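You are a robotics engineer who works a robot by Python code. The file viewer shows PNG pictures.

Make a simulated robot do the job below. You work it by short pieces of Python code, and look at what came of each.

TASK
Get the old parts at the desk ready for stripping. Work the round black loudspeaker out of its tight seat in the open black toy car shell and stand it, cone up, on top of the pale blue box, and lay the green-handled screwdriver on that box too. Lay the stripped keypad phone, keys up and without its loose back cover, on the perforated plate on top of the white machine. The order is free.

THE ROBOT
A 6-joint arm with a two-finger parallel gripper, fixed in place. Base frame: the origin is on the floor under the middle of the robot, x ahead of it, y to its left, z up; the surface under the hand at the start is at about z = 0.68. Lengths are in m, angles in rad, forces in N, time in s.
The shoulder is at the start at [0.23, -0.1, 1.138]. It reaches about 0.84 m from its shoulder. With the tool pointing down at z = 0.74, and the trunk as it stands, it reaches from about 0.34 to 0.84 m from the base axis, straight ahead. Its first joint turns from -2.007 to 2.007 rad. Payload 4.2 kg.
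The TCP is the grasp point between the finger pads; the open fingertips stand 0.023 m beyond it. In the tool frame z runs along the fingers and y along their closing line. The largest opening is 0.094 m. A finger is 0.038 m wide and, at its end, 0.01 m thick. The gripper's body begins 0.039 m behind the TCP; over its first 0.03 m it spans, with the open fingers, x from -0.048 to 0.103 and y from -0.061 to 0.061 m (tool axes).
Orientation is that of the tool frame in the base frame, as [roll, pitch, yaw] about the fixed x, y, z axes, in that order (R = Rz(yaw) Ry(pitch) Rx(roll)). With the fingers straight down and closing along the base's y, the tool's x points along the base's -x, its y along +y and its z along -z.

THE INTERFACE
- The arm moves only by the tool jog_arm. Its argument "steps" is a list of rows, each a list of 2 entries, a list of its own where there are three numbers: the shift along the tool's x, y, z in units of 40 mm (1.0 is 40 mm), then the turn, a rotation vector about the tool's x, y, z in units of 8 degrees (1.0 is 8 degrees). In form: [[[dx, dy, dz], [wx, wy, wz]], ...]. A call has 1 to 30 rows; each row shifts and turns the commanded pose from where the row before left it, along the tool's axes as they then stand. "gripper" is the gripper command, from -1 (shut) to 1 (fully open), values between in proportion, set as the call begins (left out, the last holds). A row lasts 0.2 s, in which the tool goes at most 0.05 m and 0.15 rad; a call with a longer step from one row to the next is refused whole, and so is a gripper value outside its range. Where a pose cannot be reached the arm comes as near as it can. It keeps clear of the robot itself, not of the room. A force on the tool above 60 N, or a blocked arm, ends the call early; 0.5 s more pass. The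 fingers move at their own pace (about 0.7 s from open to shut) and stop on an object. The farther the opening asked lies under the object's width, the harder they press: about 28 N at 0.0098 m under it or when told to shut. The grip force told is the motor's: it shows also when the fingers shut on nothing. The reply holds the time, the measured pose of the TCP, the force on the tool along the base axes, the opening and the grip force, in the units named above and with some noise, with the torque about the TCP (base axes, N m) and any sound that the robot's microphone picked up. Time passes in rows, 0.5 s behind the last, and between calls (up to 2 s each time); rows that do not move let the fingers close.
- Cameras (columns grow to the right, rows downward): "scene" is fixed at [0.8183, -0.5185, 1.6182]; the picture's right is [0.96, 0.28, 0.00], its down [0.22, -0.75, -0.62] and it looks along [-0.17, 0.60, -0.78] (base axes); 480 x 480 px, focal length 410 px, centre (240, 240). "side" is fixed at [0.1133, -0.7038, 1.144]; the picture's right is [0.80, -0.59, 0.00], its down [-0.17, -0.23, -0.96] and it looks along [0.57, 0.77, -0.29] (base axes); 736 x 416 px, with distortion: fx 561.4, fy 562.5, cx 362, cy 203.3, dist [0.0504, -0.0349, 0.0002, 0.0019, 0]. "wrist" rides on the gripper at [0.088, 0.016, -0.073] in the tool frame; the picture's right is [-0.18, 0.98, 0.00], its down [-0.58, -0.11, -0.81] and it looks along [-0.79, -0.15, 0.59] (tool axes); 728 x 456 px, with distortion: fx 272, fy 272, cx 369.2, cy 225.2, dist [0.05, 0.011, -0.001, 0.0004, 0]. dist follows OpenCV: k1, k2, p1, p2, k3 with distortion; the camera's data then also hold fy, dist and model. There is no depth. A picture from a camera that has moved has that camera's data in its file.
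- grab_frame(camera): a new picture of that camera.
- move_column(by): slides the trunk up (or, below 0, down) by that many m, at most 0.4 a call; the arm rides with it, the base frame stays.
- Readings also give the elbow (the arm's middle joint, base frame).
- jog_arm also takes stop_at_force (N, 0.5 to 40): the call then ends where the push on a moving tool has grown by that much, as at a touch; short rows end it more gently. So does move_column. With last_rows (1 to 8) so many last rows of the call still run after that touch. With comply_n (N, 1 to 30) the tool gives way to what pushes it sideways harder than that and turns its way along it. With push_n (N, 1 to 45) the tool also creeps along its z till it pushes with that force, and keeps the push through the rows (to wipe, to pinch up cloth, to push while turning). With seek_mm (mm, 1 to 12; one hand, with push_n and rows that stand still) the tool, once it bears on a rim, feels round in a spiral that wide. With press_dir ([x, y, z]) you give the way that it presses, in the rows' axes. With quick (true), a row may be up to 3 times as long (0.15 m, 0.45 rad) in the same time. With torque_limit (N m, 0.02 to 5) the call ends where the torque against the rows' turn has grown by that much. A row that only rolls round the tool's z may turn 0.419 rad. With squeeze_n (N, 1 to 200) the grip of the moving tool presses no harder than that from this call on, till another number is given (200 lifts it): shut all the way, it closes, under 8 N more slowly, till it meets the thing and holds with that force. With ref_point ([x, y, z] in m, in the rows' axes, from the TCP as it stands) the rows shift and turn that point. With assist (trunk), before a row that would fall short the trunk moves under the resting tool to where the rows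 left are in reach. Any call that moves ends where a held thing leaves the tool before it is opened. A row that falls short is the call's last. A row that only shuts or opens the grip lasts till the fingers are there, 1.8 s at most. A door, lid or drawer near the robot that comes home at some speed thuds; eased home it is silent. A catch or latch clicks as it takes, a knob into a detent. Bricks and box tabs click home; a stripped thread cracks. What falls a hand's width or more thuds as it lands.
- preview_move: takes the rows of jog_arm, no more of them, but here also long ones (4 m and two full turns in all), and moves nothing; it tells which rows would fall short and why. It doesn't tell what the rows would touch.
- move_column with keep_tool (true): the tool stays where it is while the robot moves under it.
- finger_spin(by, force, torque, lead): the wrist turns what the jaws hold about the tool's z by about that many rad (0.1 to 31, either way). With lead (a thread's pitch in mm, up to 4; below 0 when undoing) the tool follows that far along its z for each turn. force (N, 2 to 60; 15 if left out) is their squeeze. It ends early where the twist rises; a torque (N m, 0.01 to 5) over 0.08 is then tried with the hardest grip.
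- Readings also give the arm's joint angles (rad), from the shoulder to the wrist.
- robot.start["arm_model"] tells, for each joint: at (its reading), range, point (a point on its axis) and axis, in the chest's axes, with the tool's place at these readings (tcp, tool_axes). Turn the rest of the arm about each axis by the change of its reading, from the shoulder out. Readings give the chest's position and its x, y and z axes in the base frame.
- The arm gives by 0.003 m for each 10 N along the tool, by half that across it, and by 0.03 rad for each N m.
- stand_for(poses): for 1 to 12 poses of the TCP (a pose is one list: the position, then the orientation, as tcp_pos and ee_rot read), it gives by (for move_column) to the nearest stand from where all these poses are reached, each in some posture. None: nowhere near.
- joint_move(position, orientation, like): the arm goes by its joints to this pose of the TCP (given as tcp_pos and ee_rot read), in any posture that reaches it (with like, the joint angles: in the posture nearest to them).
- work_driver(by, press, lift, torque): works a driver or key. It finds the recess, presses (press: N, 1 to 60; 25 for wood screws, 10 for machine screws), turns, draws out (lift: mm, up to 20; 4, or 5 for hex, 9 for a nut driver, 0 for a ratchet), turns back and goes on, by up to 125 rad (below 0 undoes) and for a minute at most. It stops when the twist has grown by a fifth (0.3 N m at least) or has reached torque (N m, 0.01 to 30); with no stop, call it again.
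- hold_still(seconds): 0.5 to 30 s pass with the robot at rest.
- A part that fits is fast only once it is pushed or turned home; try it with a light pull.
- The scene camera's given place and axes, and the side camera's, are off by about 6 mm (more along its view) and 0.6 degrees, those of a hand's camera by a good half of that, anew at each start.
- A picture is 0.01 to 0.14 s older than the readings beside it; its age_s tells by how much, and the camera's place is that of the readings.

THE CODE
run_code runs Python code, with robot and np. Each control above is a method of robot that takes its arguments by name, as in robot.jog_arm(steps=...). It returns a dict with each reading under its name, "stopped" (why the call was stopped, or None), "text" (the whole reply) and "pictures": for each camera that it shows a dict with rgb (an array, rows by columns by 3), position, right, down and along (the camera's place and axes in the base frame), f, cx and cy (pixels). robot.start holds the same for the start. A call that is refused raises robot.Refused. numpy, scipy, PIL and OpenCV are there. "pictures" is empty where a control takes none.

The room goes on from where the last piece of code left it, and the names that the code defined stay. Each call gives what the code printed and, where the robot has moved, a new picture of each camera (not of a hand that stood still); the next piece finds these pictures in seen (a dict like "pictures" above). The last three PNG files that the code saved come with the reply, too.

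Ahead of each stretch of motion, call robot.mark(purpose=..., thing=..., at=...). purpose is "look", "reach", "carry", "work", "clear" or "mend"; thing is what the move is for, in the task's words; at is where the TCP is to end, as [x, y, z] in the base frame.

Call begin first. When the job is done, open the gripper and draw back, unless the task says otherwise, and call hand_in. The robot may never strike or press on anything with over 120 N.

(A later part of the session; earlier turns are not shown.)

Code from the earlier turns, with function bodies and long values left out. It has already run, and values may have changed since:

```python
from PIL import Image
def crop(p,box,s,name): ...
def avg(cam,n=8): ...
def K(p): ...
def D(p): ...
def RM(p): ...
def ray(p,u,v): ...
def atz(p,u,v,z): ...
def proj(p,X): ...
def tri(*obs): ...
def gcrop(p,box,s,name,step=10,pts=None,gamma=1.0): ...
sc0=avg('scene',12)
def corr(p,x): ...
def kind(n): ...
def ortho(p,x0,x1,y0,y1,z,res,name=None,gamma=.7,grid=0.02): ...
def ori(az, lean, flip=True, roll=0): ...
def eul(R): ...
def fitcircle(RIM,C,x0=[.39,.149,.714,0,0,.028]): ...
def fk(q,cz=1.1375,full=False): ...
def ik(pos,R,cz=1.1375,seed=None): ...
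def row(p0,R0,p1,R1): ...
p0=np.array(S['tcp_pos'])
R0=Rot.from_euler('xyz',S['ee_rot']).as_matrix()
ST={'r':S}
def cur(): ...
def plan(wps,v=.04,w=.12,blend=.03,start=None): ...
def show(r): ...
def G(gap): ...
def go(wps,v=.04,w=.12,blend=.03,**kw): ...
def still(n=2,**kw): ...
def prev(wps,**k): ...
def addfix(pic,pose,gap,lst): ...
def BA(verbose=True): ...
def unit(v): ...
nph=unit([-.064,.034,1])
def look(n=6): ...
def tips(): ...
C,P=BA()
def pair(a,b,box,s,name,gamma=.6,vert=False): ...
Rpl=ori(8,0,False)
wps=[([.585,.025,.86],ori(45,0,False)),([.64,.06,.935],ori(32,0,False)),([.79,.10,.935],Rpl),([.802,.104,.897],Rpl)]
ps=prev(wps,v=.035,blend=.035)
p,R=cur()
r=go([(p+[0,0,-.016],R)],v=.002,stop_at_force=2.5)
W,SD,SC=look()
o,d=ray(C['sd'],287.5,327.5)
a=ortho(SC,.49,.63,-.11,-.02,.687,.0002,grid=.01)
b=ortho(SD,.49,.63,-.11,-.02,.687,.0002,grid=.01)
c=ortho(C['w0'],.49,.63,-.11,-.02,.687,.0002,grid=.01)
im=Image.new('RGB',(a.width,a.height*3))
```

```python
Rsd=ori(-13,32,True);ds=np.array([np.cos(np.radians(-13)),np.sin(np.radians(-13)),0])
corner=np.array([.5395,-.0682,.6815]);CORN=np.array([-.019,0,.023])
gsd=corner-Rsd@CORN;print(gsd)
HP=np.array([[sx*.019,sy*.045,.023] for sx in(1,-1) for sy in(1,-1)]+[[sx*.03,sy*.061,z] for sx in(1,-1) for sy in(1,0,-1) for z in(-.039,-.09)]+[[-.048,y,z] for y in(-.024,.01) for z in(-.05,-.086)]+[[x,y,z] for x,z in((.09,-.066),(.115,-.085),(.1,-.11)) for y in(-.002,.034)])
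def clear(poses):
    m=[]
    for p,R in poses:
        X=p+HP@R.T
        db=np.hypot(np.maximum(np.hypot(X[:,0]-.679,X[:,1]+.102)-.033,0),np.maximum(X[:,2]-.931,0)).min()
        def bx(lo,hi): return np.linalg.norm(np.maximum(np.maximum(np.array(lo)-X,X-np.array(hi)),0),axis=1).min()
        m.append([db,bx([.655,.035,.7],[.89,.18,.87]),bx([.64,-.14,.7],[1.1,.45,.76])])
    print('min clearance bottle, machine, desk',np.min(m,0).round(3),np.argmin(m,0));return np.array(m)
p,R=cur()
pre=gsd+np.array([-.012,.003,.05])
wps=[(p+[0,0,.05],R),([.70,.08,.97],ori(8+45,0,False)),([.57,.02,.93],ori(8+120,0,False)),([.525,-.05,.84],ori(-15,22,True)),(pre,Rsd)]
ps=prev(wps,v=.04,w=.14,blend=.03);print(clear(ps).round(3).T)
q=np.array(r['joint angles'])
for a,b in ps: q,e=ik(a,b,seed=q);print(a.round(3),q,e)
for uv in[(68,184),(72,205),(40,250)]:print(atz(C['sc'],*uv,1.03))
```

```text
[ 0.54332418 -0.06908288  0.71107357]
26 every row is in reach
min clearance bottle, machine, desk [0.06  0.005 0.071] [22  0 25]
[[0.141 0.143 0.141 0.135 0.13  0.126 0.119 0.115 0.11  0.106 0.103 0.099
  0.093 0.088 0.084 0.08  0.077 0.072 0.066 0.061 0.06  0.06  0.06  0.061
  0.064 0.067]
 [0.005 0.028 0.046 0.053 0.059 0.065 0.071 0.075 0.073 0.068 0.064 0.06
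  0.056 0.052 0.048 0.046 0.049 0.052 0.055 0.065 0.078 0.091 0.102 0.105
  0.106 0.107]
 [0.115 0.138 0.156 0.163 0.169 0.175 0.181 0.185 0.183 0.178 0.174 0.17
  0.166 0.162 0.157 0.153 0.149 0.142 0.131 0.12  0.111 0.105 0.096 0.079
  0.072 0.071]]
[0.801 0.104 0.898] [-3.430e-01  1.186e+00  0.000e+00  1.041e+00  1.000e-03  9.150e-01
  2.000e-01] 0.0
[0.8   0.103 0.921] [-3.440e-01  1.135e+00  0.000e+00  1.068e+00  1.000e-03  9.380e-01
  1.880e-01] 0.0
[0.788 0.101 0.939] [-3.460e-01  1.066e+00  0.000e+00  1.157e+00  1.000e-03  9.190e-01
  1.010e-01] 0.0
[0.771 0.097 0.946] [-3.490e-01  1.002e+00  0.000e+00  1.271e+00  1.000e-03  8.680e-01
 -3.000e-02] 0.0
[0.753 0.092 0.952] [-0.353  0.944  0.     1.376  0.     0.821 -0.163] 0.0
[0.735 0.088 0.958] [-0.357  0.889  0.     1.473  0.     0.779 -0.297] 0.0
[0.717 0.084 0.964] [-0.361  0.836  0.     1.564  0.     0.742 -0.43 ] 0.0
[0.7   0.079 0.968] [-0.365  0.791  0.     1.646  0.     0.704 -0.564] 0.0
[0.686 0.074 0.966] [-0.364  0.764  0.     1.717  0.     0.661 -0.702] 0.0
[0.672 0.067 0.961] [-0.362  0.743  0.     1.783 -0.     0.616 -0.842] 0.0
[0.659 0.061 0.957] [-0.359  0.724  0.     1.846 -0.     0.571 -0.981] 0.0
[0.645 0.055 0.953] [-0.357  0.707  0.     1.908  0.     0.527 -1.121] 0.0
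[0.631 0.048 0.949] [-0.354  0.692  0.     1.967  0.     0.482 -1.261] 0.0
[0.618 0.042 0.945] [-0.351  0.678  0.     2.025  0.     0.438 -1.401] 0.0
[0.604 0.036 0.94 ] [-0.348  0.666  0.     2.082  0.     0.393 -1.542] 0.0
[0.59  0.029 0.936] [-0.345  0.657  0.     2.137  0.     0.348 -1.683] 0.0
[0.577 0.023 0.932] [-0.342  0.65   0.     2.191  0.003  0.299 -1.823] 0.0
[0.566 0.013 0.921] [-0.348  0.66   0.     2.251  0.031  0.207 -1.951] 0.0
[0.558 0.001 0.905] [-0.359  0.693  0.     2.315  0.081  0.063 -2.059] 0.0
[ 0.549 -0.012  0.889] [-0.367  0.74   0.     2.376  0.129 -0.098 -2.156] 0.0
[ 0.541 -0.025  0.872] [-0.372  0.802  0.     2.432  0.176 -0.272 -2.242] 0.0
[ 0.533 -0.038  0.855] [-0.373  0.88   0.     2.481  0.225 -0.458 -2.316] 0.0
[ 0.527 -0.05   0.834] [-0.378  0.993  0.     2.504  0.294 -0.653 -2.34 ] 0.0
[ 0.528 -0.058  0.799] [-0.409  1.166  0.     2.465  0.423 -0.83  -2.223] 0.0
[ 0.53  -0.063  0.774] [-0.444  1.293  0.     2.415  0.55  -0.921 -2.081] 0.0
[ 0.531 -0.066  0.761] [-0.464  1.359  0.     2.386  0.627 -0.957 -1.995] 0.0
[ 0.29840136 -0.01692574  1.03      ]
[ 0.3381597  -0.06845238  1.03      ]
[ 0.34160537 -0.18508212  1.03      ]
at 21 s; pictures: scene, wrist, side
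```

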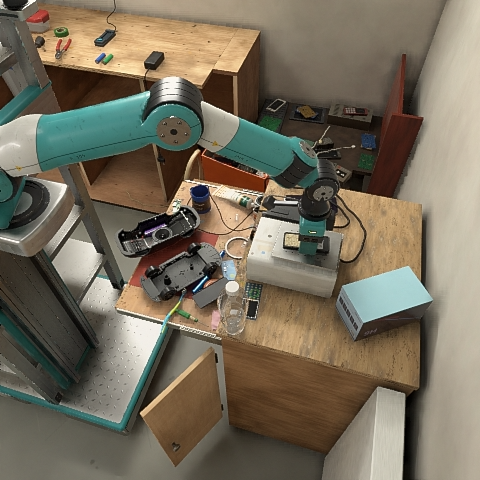

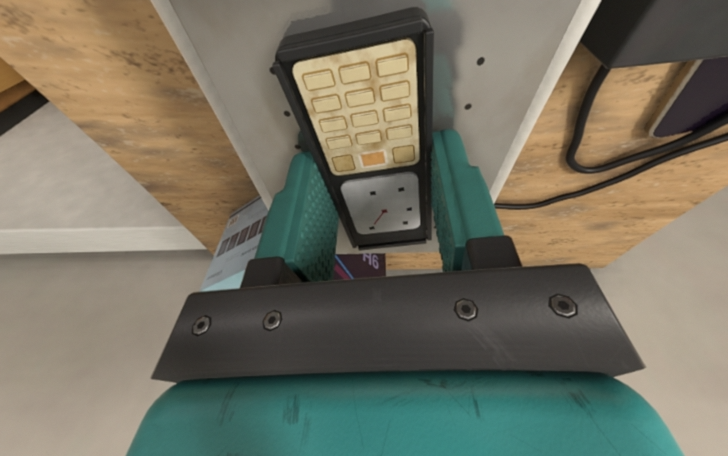

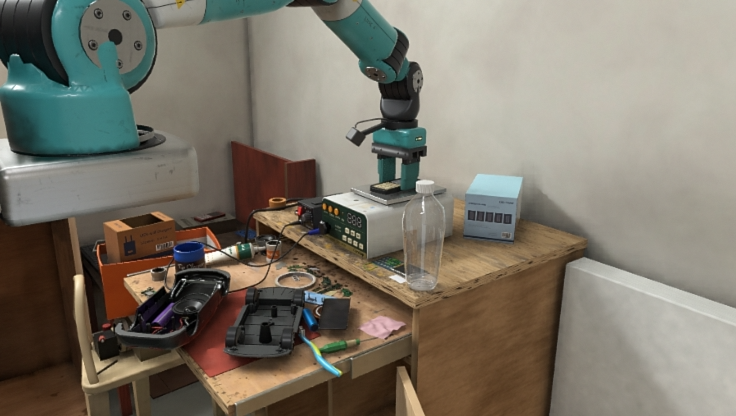

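```python
np.set_printoptions(suppress=True)
Z=[[0,0,0],[0,0,0]]
p,R=cur()
robot.mark(purpose='clear',thing='stripped keypad phone',at=(p+[0,0,.04]).tolist())
rows,_=plan([(p+[0,0,.04],R)],v=.04)
r=robot.jog_arm(steps=[Z,Z]+rows,gripper=G(.062));ST['r']=r;show(r)
robot.mark(purpose='reach',thing='green-handled screwdriver',at=gsd.tolist())
pre=gsd+np.array([-.006,.0014,.028])
wps=[([.70,.08,.97],ori(8+45,0,False)),([.57,.02,.93],ori(8+120,0,False)),([.525,-.055,.83],ori(-15,24,True)),(pre,Rsd)]
r=go(wps,v=.04,w=.14,blend=.03,gripper=G(.025))
wr4=avg('wrist',6);W,SD,SC=look()
ax=np.array([[.513,-.062,.687],P['sdband'],P['sdcap'],P['speck']])
gcrop(W,(230,0,530,300),4,'a.png',gamma=.7,step=20,pts=proj(W,np.r_[tips(),ax]))
gcrop(SD,(245,260,385,380),9,'b.png',gamma=.55,pts=proj(SD,tips()))
```

```text
{'time': 23.0, 'stopped': None, 'tcp_pos': [0.8008, 0.1036, 0.9236], 'ee_rot': [-3.141, 0.0, -3.0], 'force': [-0.6, -0.5, 1.1], 'wrist_torque': [0.01, -0.01, -0.02], 'finger_gap': 0.062, 'grasp_force': 0.0, 'joint angles': [-0.344, 1.14, 0.0, 1.051, 0.002, 0.951, 0.201], 'chest position': [0.2299, -0.0003, 1.1375]}
["joints allow a turn about the tool's z of: [2.793, -3.142]"]
{'time': 28.4, 'stopped': None, 'tcp_pos': [0.5353, -0.0664, 0.7389], 'ee_rot': [3.138, -0.555, -0.22], 'force': [-0.1, 0.1, 0.5], 'wrist_torque': [-0.02, 0.03, 0.01], 'finger_gap': 0.0253, 'grasp_force': 0.1, 'joint angles': [-0.445, 1.407, 0.0, 2.316, 0.595, -0.946, -2.051], 'chest position': [0.2299, -0.0004, 1.1375]}
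["joints allow a turn about the tool's z of: [5.061, -0.873]"]
err [-0.002   0.0013 -0.0002] [-0.13  0.23  0.29]
at 28 s; pictures: scene, wrist, side, a.png, b.png
```

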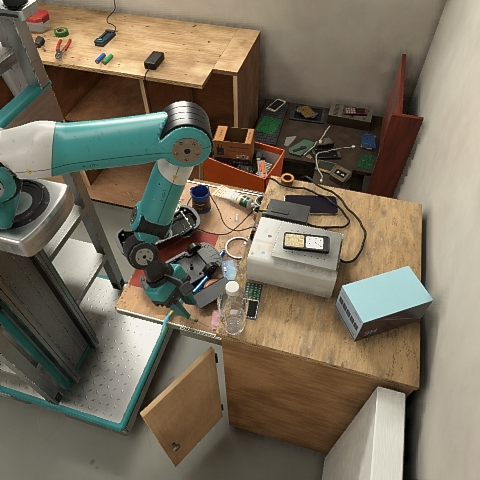

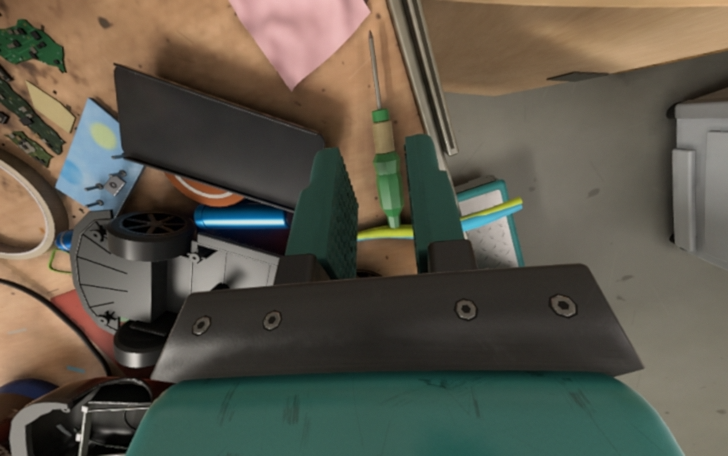

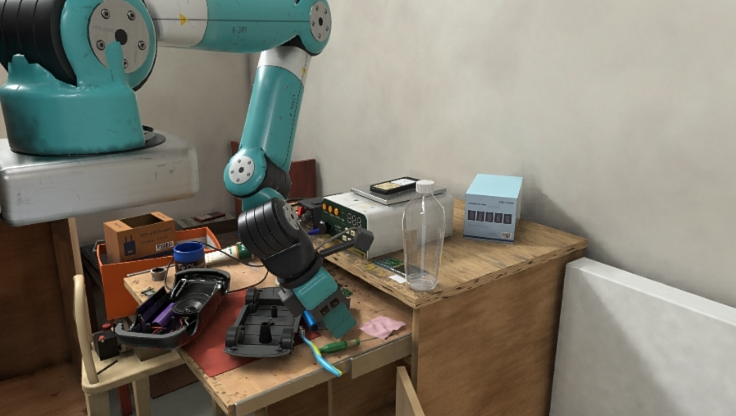

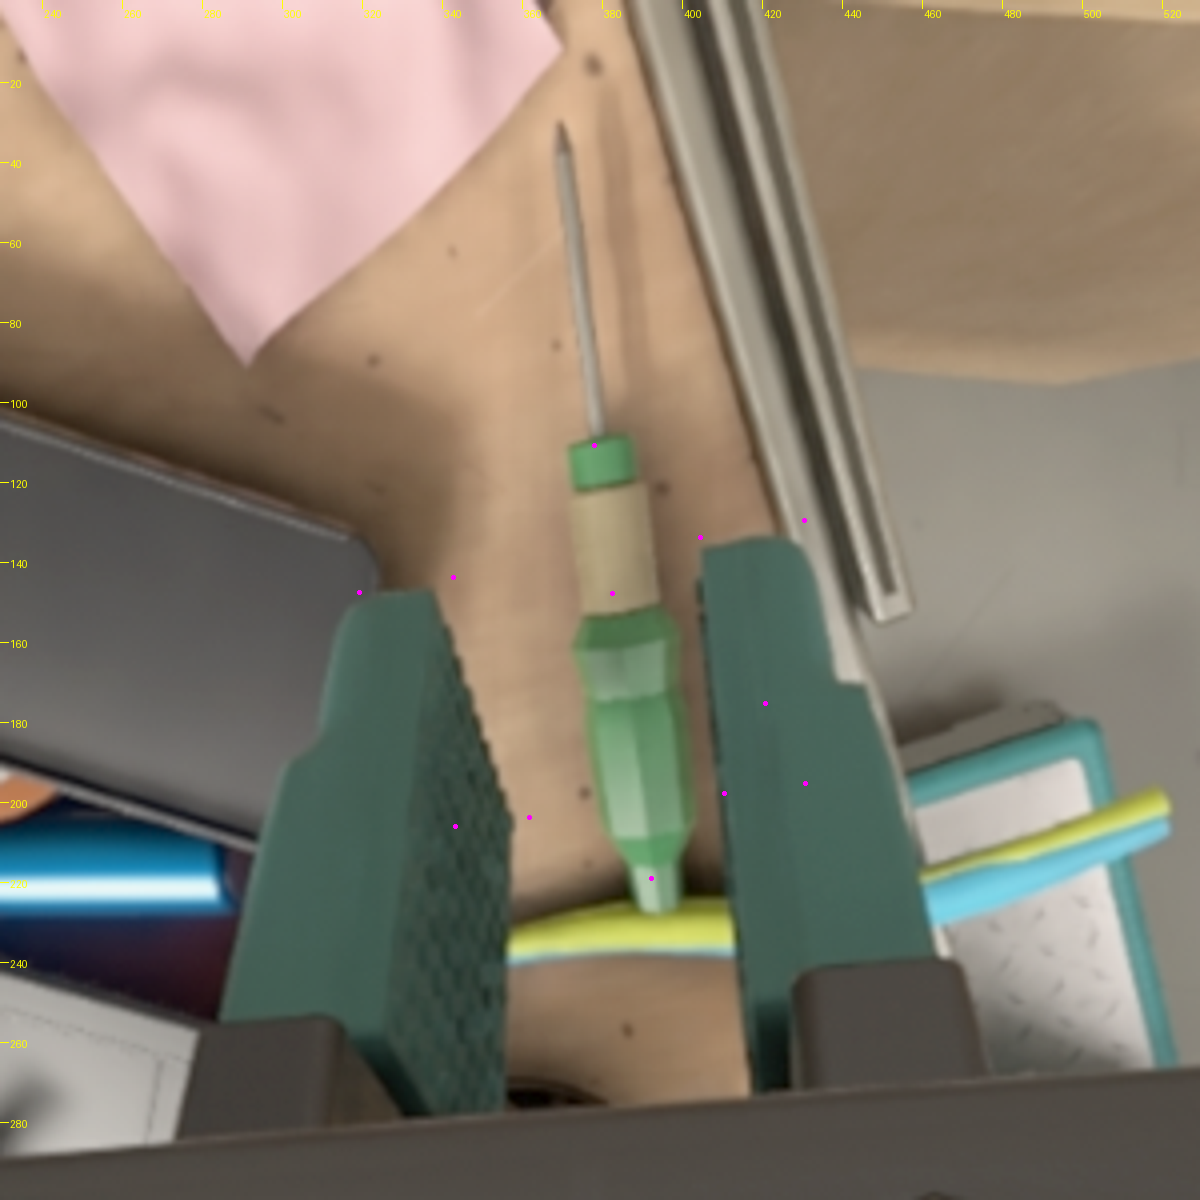

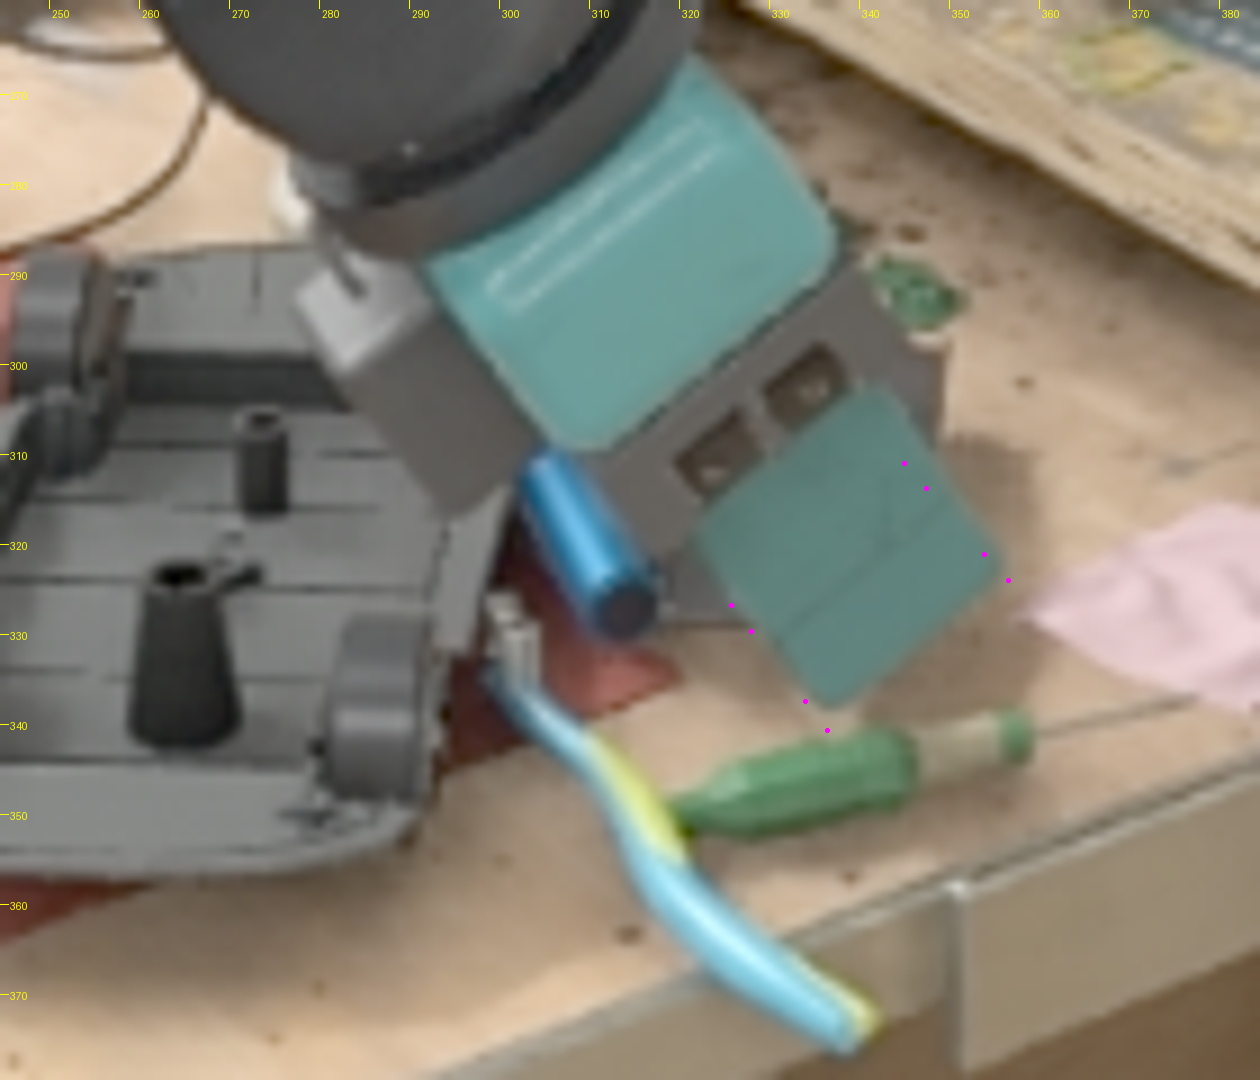

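```python
tg=gsd-ds*.002+np.array([0,-.0007,-.001])
r=go([(tg,Rsd)],v=.005,stop_at_force=2.5)
W,SD,SC=look()
gcrop(W,(230,0,530,300),4,'a.png',gamma=.7,step=20)
gcrop(SD,(245,275,385,385),9,'b.png',gamma=.55,pts=proj(SD,tips()))
print(tips()[:,2].min())
```

```text
{'time': 30.4, 'stopped': None, 'tcp_pos': [0.5435, -0.0701, 0.7108], 'ee_rot': [3.14, -0.563, -0.23], 'force': [0.0, -0.3, 0.0], 'wrist_torque': [0.02, 0.0, -0.01], 'finger_gap': 0.0253, 'grasp_force': 0.0, 'joint angles': [-0.415, 1.482, 0.0, 2.222, 0.585, -0.946, -2.08], 'chest position': [0.2299, -0.0004, 1.1375]}
["joints allow a turn about the tool's z of: [5.061, -0.873]"]
err [ 0.0021 -0.0008  0.0007] [-0.13 -0.23 -0.23]
0.6811786048758197
at 30 s; pictures: scene, wrist, side, a.png, b.png
```

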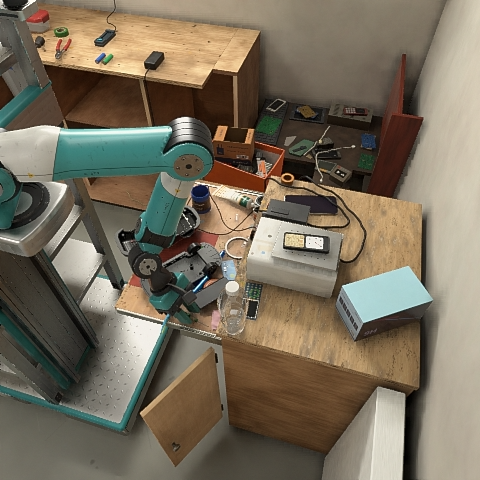

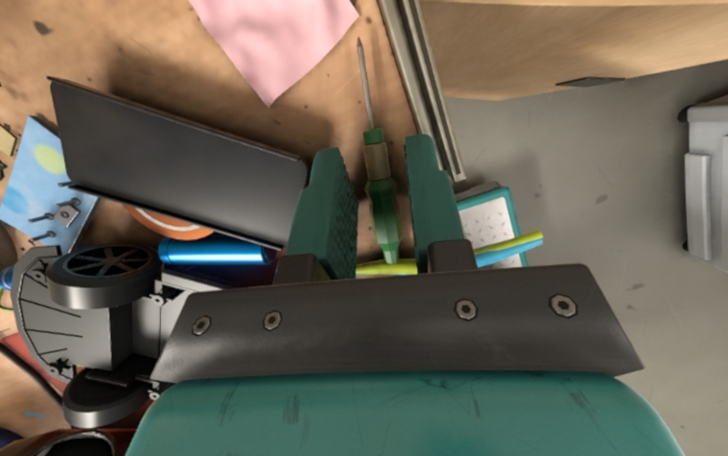

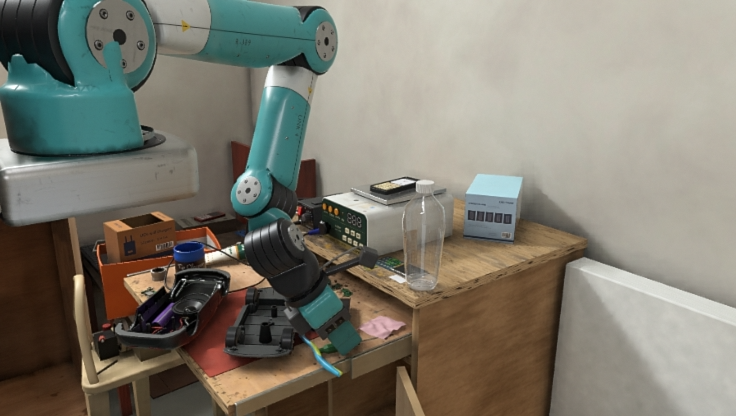

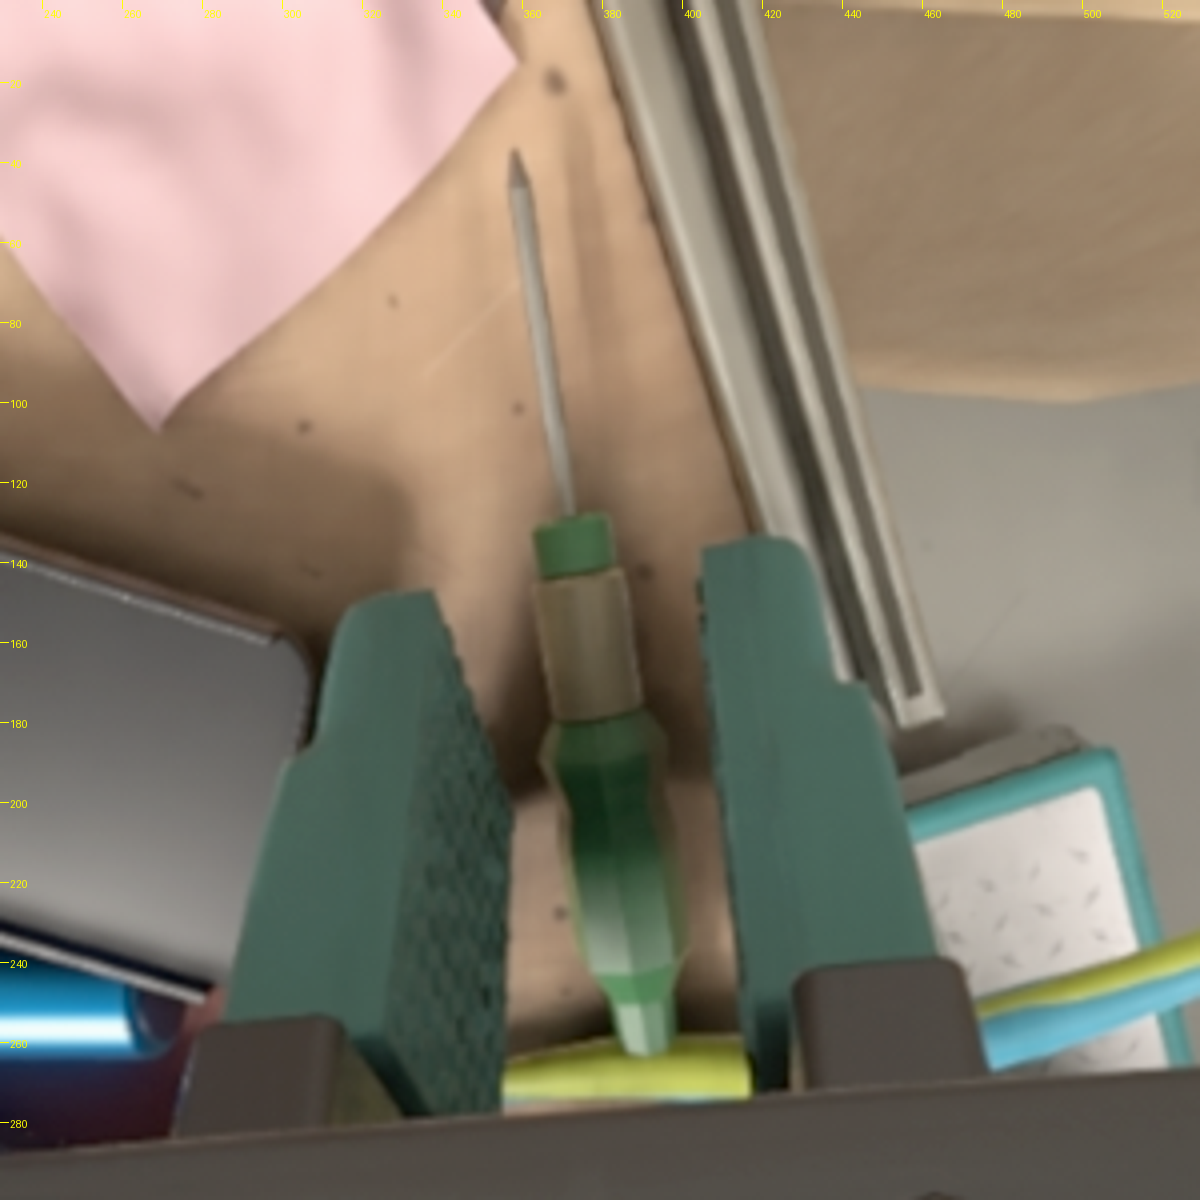

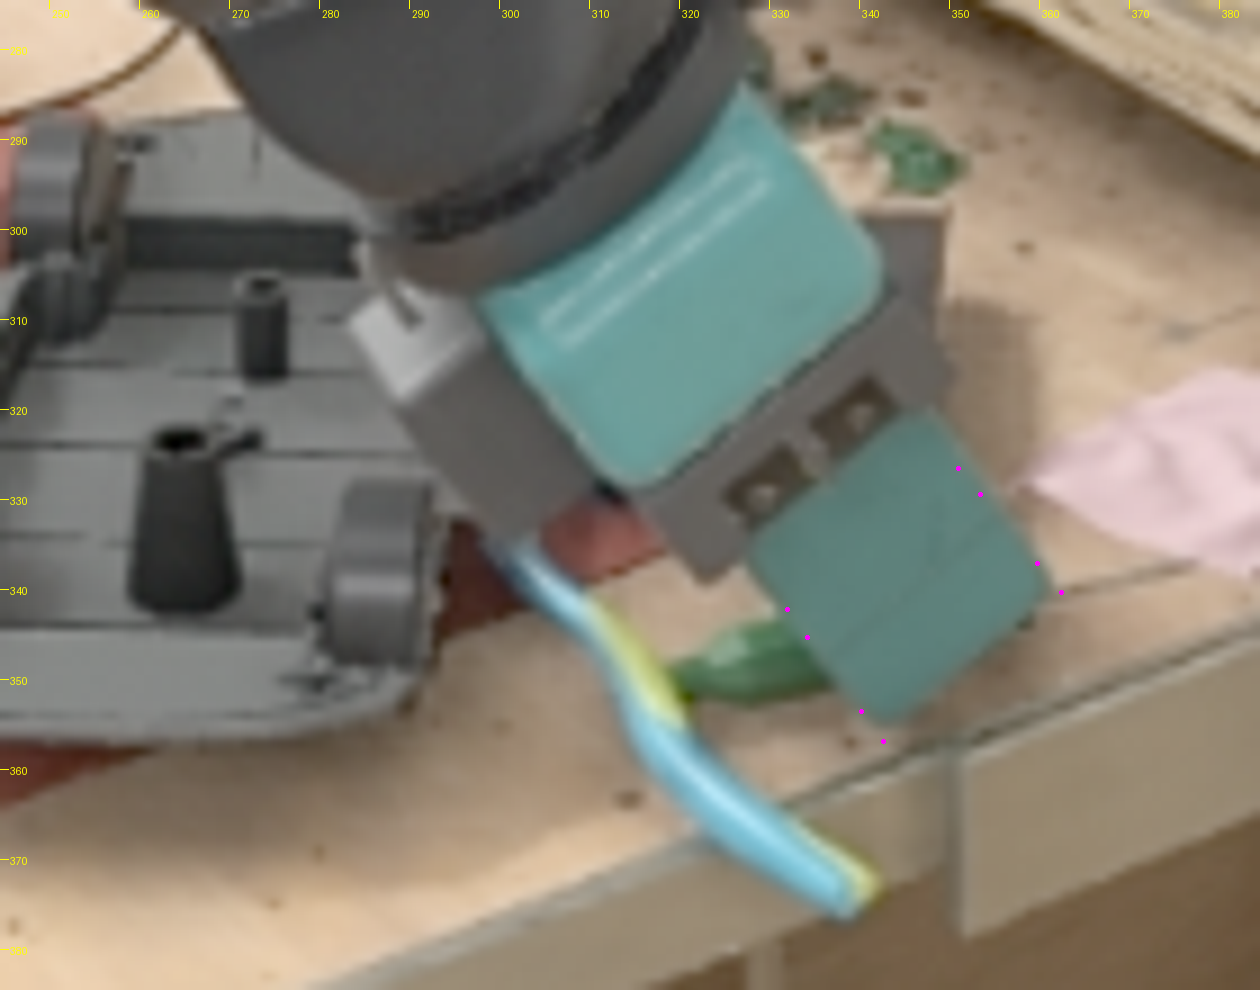

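```python
p,R=cur()
r=go([(p-ds*.004+[0,0,-.002],R)],v=.002,stop_at_force=2.0)
r=still(3,gripper=G(.006))
W,SD,SC=look()
gcrop(W,(230,0,530,300),4,'a.png',gamma=.7,step=20)
gcrop(SD,(245,275,385,385),9,'b.png',gamma=.55,pts=proj(SD,tips()))
```

```text
{'time': 31.6, 'stopped': None, 'tcp_pos': [0.5417, -0.0707, 0.7099], 'ee_rot': [3.141, -0.563, -0.232], 'force': [-0.1, -0.1, -0.2], 'wrist_torque': [-0.01, 0.0, -0.01], 'finger_gap': 0.0253, 'grasp_force': 0.1, 'joint angles': [-0.426, 1.492, 0.0, 2.224, 0.597, -0.951, -2.058], 'chest position': [0.2299, -0.0003, 1.1375]}
["joints allow a turn about the tool's z of: [5.061, -0.873]"]
err [ 0.0021 -0.0015  0.0011] [ 0.05 -0.01 -0.08]
{'time': 32.6, 'stopped': None, 'tcp_pos': [0.5418, -0.0708, 0.7098], 'ee_rot': [3.141, -0.563, -0.232], 'force': [0.3, -0.1, 0.1], 'wrist_torque': [0.01, -0.02, 0.02], 'finger_gap': 0.0141, 'grasp_force': 21.5, 'joint angles': [-0.426, 1.492, 0.0, 2.224, 0.597, -0.951, -2.058], 'chest position': [0.2299, -0.0003, 1.1375]}
['mean force: [0.01, 0.1, 0.24]', "joints allow a turn about the tool's z of: [5.061, -0.873]"]
at 33 s; pictures: scene, wrist, side, a.png, b.png
```

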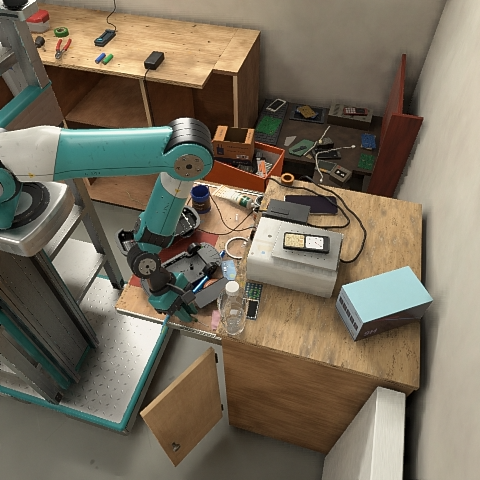

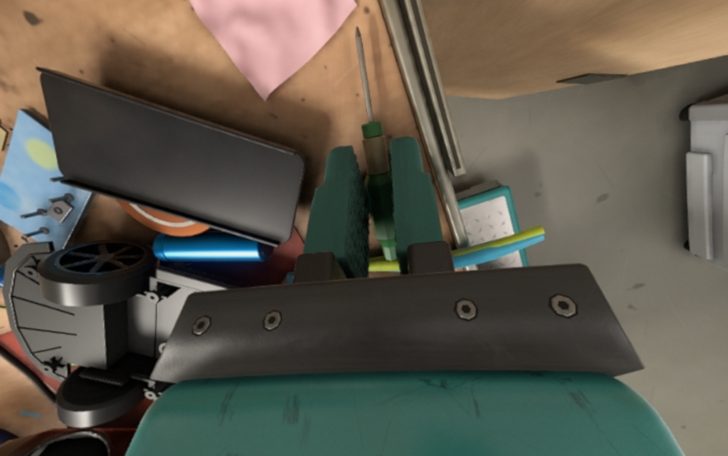

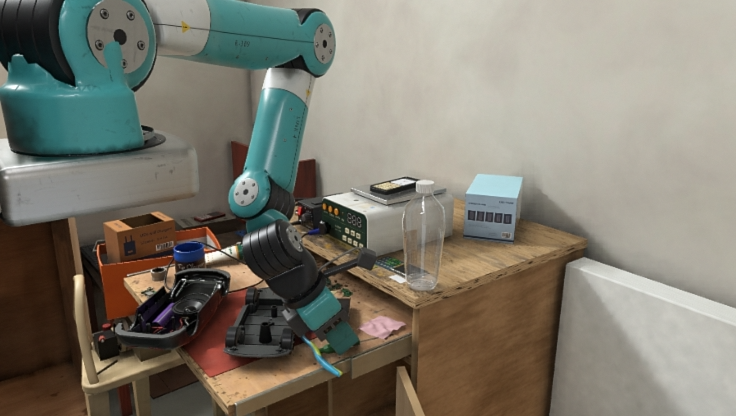

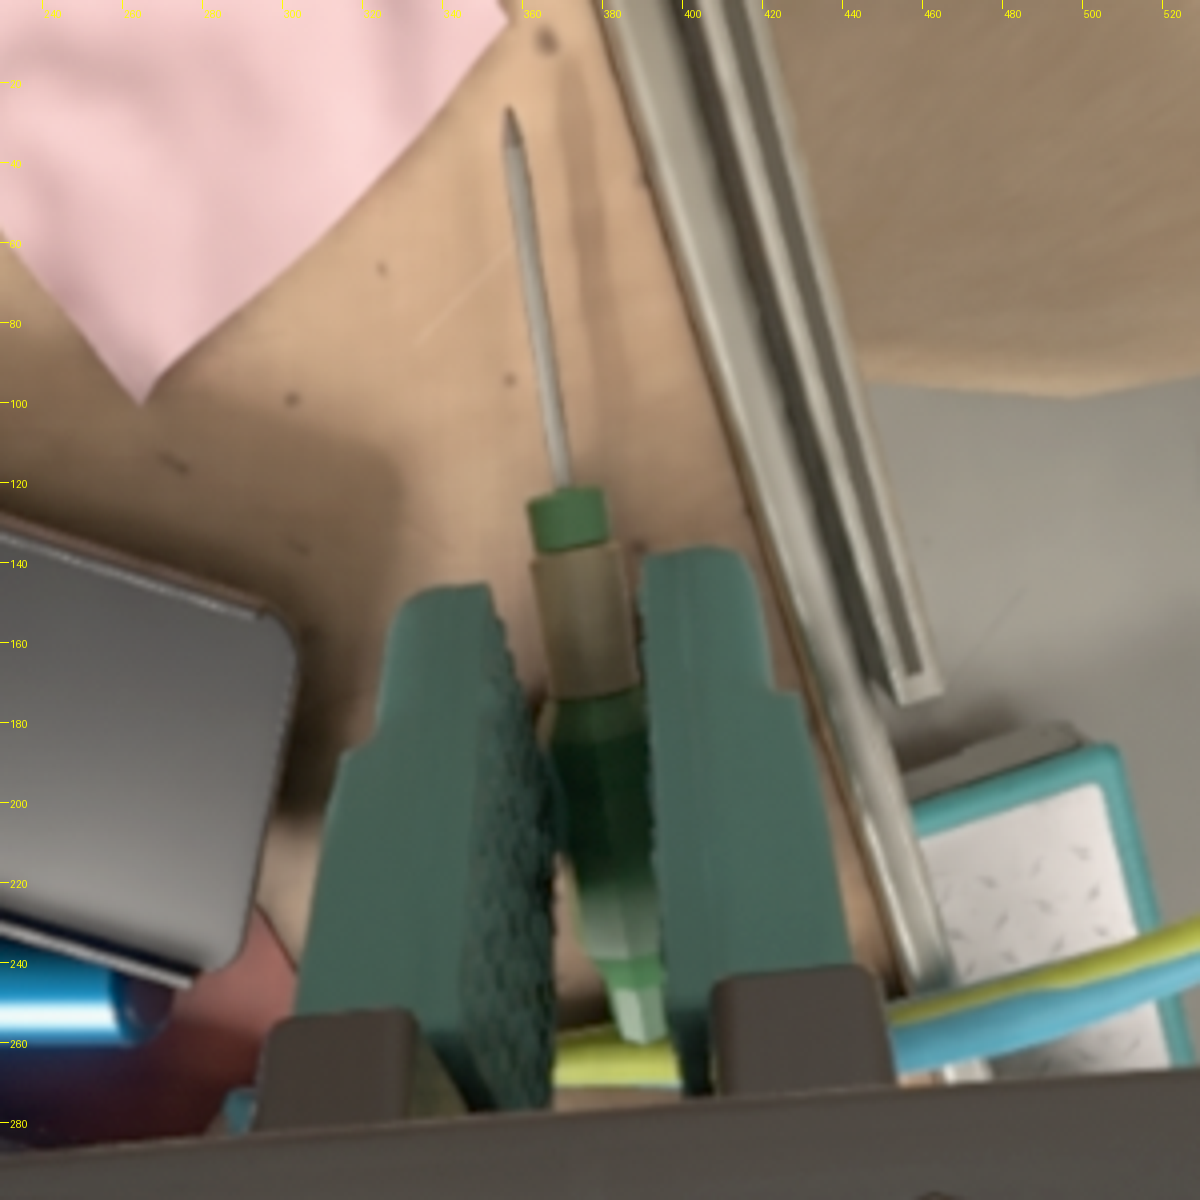

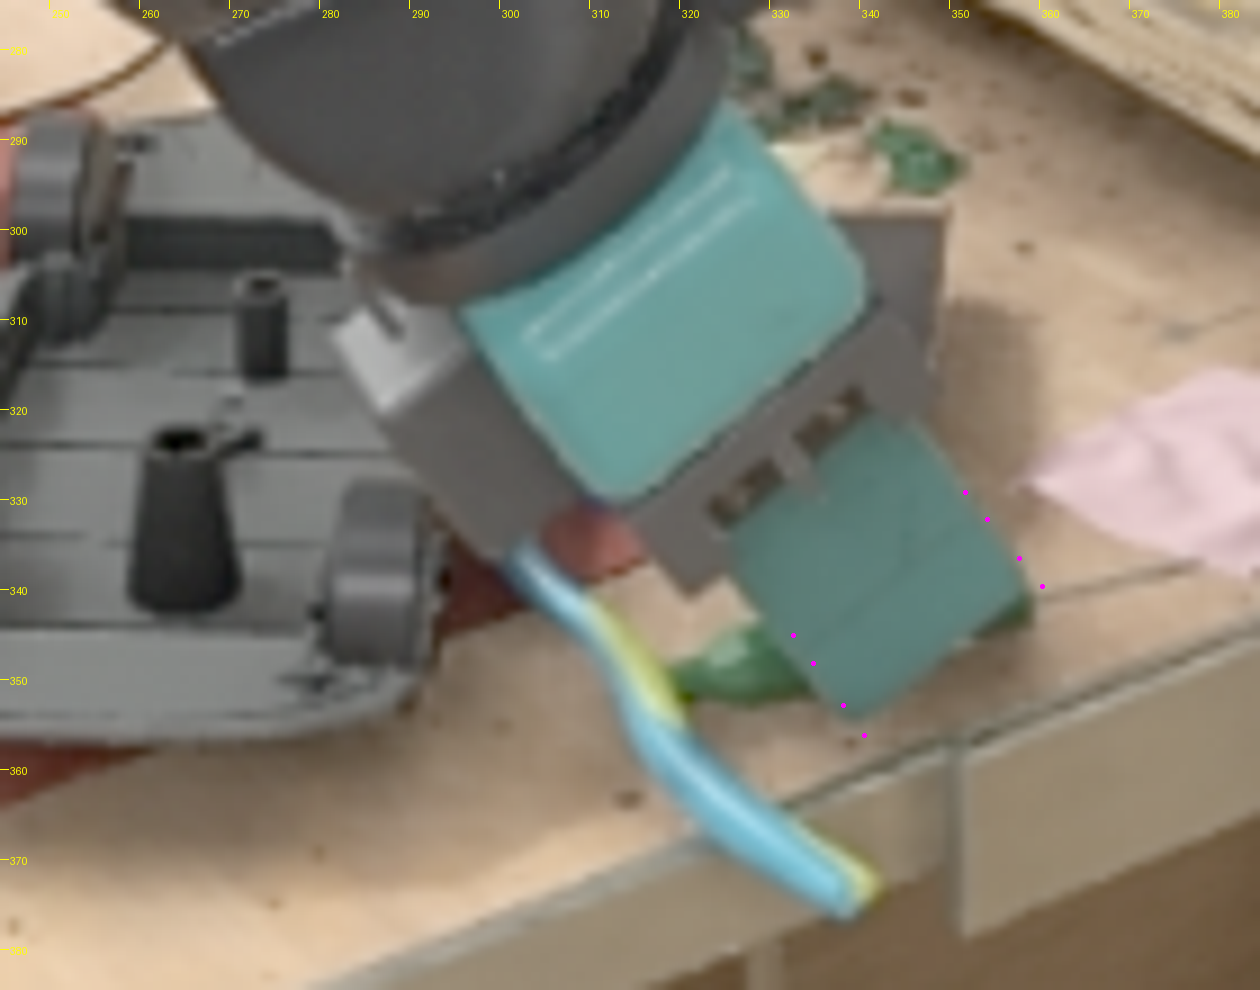

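```python
pg,Rg=cur()
GS=Rg.T@(np.array([.541,-.0695,.6875])-pg);AS=Rg.T@ds   # grip point and axis in the tool
robot.mark(purpose='carry',thing='green-handled screwdriver',at=[.985,.035,.882])
r=go([(pg+ds*.007+[0,0,.004],Rg),(pg+ds*.004+[0,0,.045],Rg)],v=.01,blend=.003)
W,SD,SC=look()
gcrop(W,(230,0,530,300),3,'a.png',gamma=.7,step=20)
gcrop(SD,(245,255,405,385),7,'b.png',gamma=.55)
BA_=P['boxA'];bu=unit((P['boxD']-P['boxA'])*[1,1,0]);bv=np.array([bu[1],-bu[0],0])
def buv(X): return np.array([(X-BA_)@bu,(X-BA_)@bv]).round(3)
for lean in (40,44,47):
  for az in (0,-4,-8):
    for g in ([.985,.035],[.995,.038]):
        R=ori(az,lean,True);X=np.array(g+[.862]);p=X-R@GS;q,e=ik(p,R,cz=1.0175,seed=[-.2,1.4,0,.6,0,.5,-2.8])
        print(lean,az,g,q,e,buv(X-.031*R@AS),buv(X),buv(X+.066*R@AS))
```

```text
{'time': 34.4, 'stopped': None, 'tcp_pos': [0.544, -0.0722, 0.7548], 'ee_rot': [-3.14, -0.563, -0.23], 'force': [-0.1, -0.2, -0.7], 'wrist_torque': [-0.03, 0.02, -0.02], 'finger_gap': 0.0141, 'grasp_force': 21.1, 'joint angles': [-0.407, 1.354, 0.0, 2.34, 0.572, -0.942, -2.101], 'chest position': [0.2299, -0.0004, 1.1375]}
["joints allow a turn about the tool's z of: [5.061, -0.873]"]
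err [-0.0017 -0.0005  0.    ] [ 0.1  -0.02  0.18]
40 0 [0.985, 0.035] [-0.219  1.269  0.     0.639  0.141  0.533 -3.002] 0.01 [0.06  0.017] [0.085 0.034] [0.139 0.071]
40 0 [0.995, 0.038] [-0.217  1.335  0.     0.5    0.133  0.6   -3.002] 0.0125 [0.07 0.02] [0.095 0.037] [0.149 0.074]
40 -4 [0.985, 0.035] [-0.242  1.294  0.     0.587  0.223  0.566 -3.002] 0.0053 [0.061 0.015] [0.085 0.034] [0.136 0.075]
40 -4 [0.995, 0.038] [-0.24   1.354  0.     0.461  0.216  0.621 -3.002] 0.0094 [0.071 0.018] [0.095 0.037] [0.146 0.078]
40 -8 [0.985, 0.035] [-0.264  1.336  0.     0.498  0.308  0.621 -3.002] 0.0028 [0.062 0.014] [0.085 0.034] [0.133 0.078]
40 -8 [0.995, 0.038] [-0.261  1.387  0.     0.394  0.299  0.657 -3.002] 0.0087 [0.072 0.017] [0.095 0.037] [0.143 0.081]
44 0 [0.985, 0.035] [-0.228  1.228  0.     0.756  0.161  0.391 -3.002] 0.008 [0.06  0.017] [0.085 0.034] [0.138 0.071]
44 0 [0.995, 0.038] [-0.227  1.282  0.     0.641  0.157  0.449 -3.002] 0.0101 [0.07 0.02] [0.095 0.037] [0.148 0.074]
44 -4 [0.985, 0.035] [-0.251  1.254  0.     0.699  0.241  0.433 -3.002] 0.0019 [0.061 0.015] [0.085 0.034] [0.136 0.074]
44 -4 [0.995, 0.038] [-0.25   1.309  0.     0.582  0.239  0.487 -3.002] 0.0054 [0.071 0.019] [0.095 0.037] [0.146 0.077]
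44 -8 [0.985, 0.035] [-0.273  1.288  0.     0.628  0.32   0.481 -2.988] 0.0 [0.063 0.014] [0.085 0.034] [0.133 0.078]
44 -8 [0.995, 0.038] [-0.273  1.354  0.     0.487  0.324  0.544 -3.002] 0.0032 [0.072 0.017] [0.095 0.037] [0.143 0.081]
47 0 [0.985, 0.035] [-0.234  1.206  0.     0.827  0.174  0.294 -3.002] 0.0064 [0.06  0.017] [0.085 0.034] [0.138 0.07 ]
47 0 [0.995, 0.038] [-0.233  1.254  0.     0.723  0.172  0.346 -3.002] 0.0084 [0.07  0.021] [0.095 0.037] [0.148 0.073]
47 -4 [0.985, 0.035] [-0.256  1.23   0.     0.772  0.251  0.336 -2.999] 0.0 [0.061 0.016] [0.085 0.034] [0.135 0.074]
47 -4 [0.995, 0.038] [-0.257  1.283  0.     0.661  0.252  0.39  -3.002] 0.0027 [0.071 0.019] [0.095 0.037] [0.145 0.077]
47 -8 [0.985, 0.035] [-0.279  1.255  0.     0.721  0.324  0.372 -2.969] 0.0 [0.063 0.014] [0.085 0.034] [0.132 0.077]
47 -8 [0.995, 0.038] [-0.28   1.327  0.     0.565  0.338  0.451 -2.998] 0.0 [0.073 0.017] [0.095 0.037] [0.142 0.08 ]
at 34 s; pictures: scene, wrist, side, a.png, b.png
```

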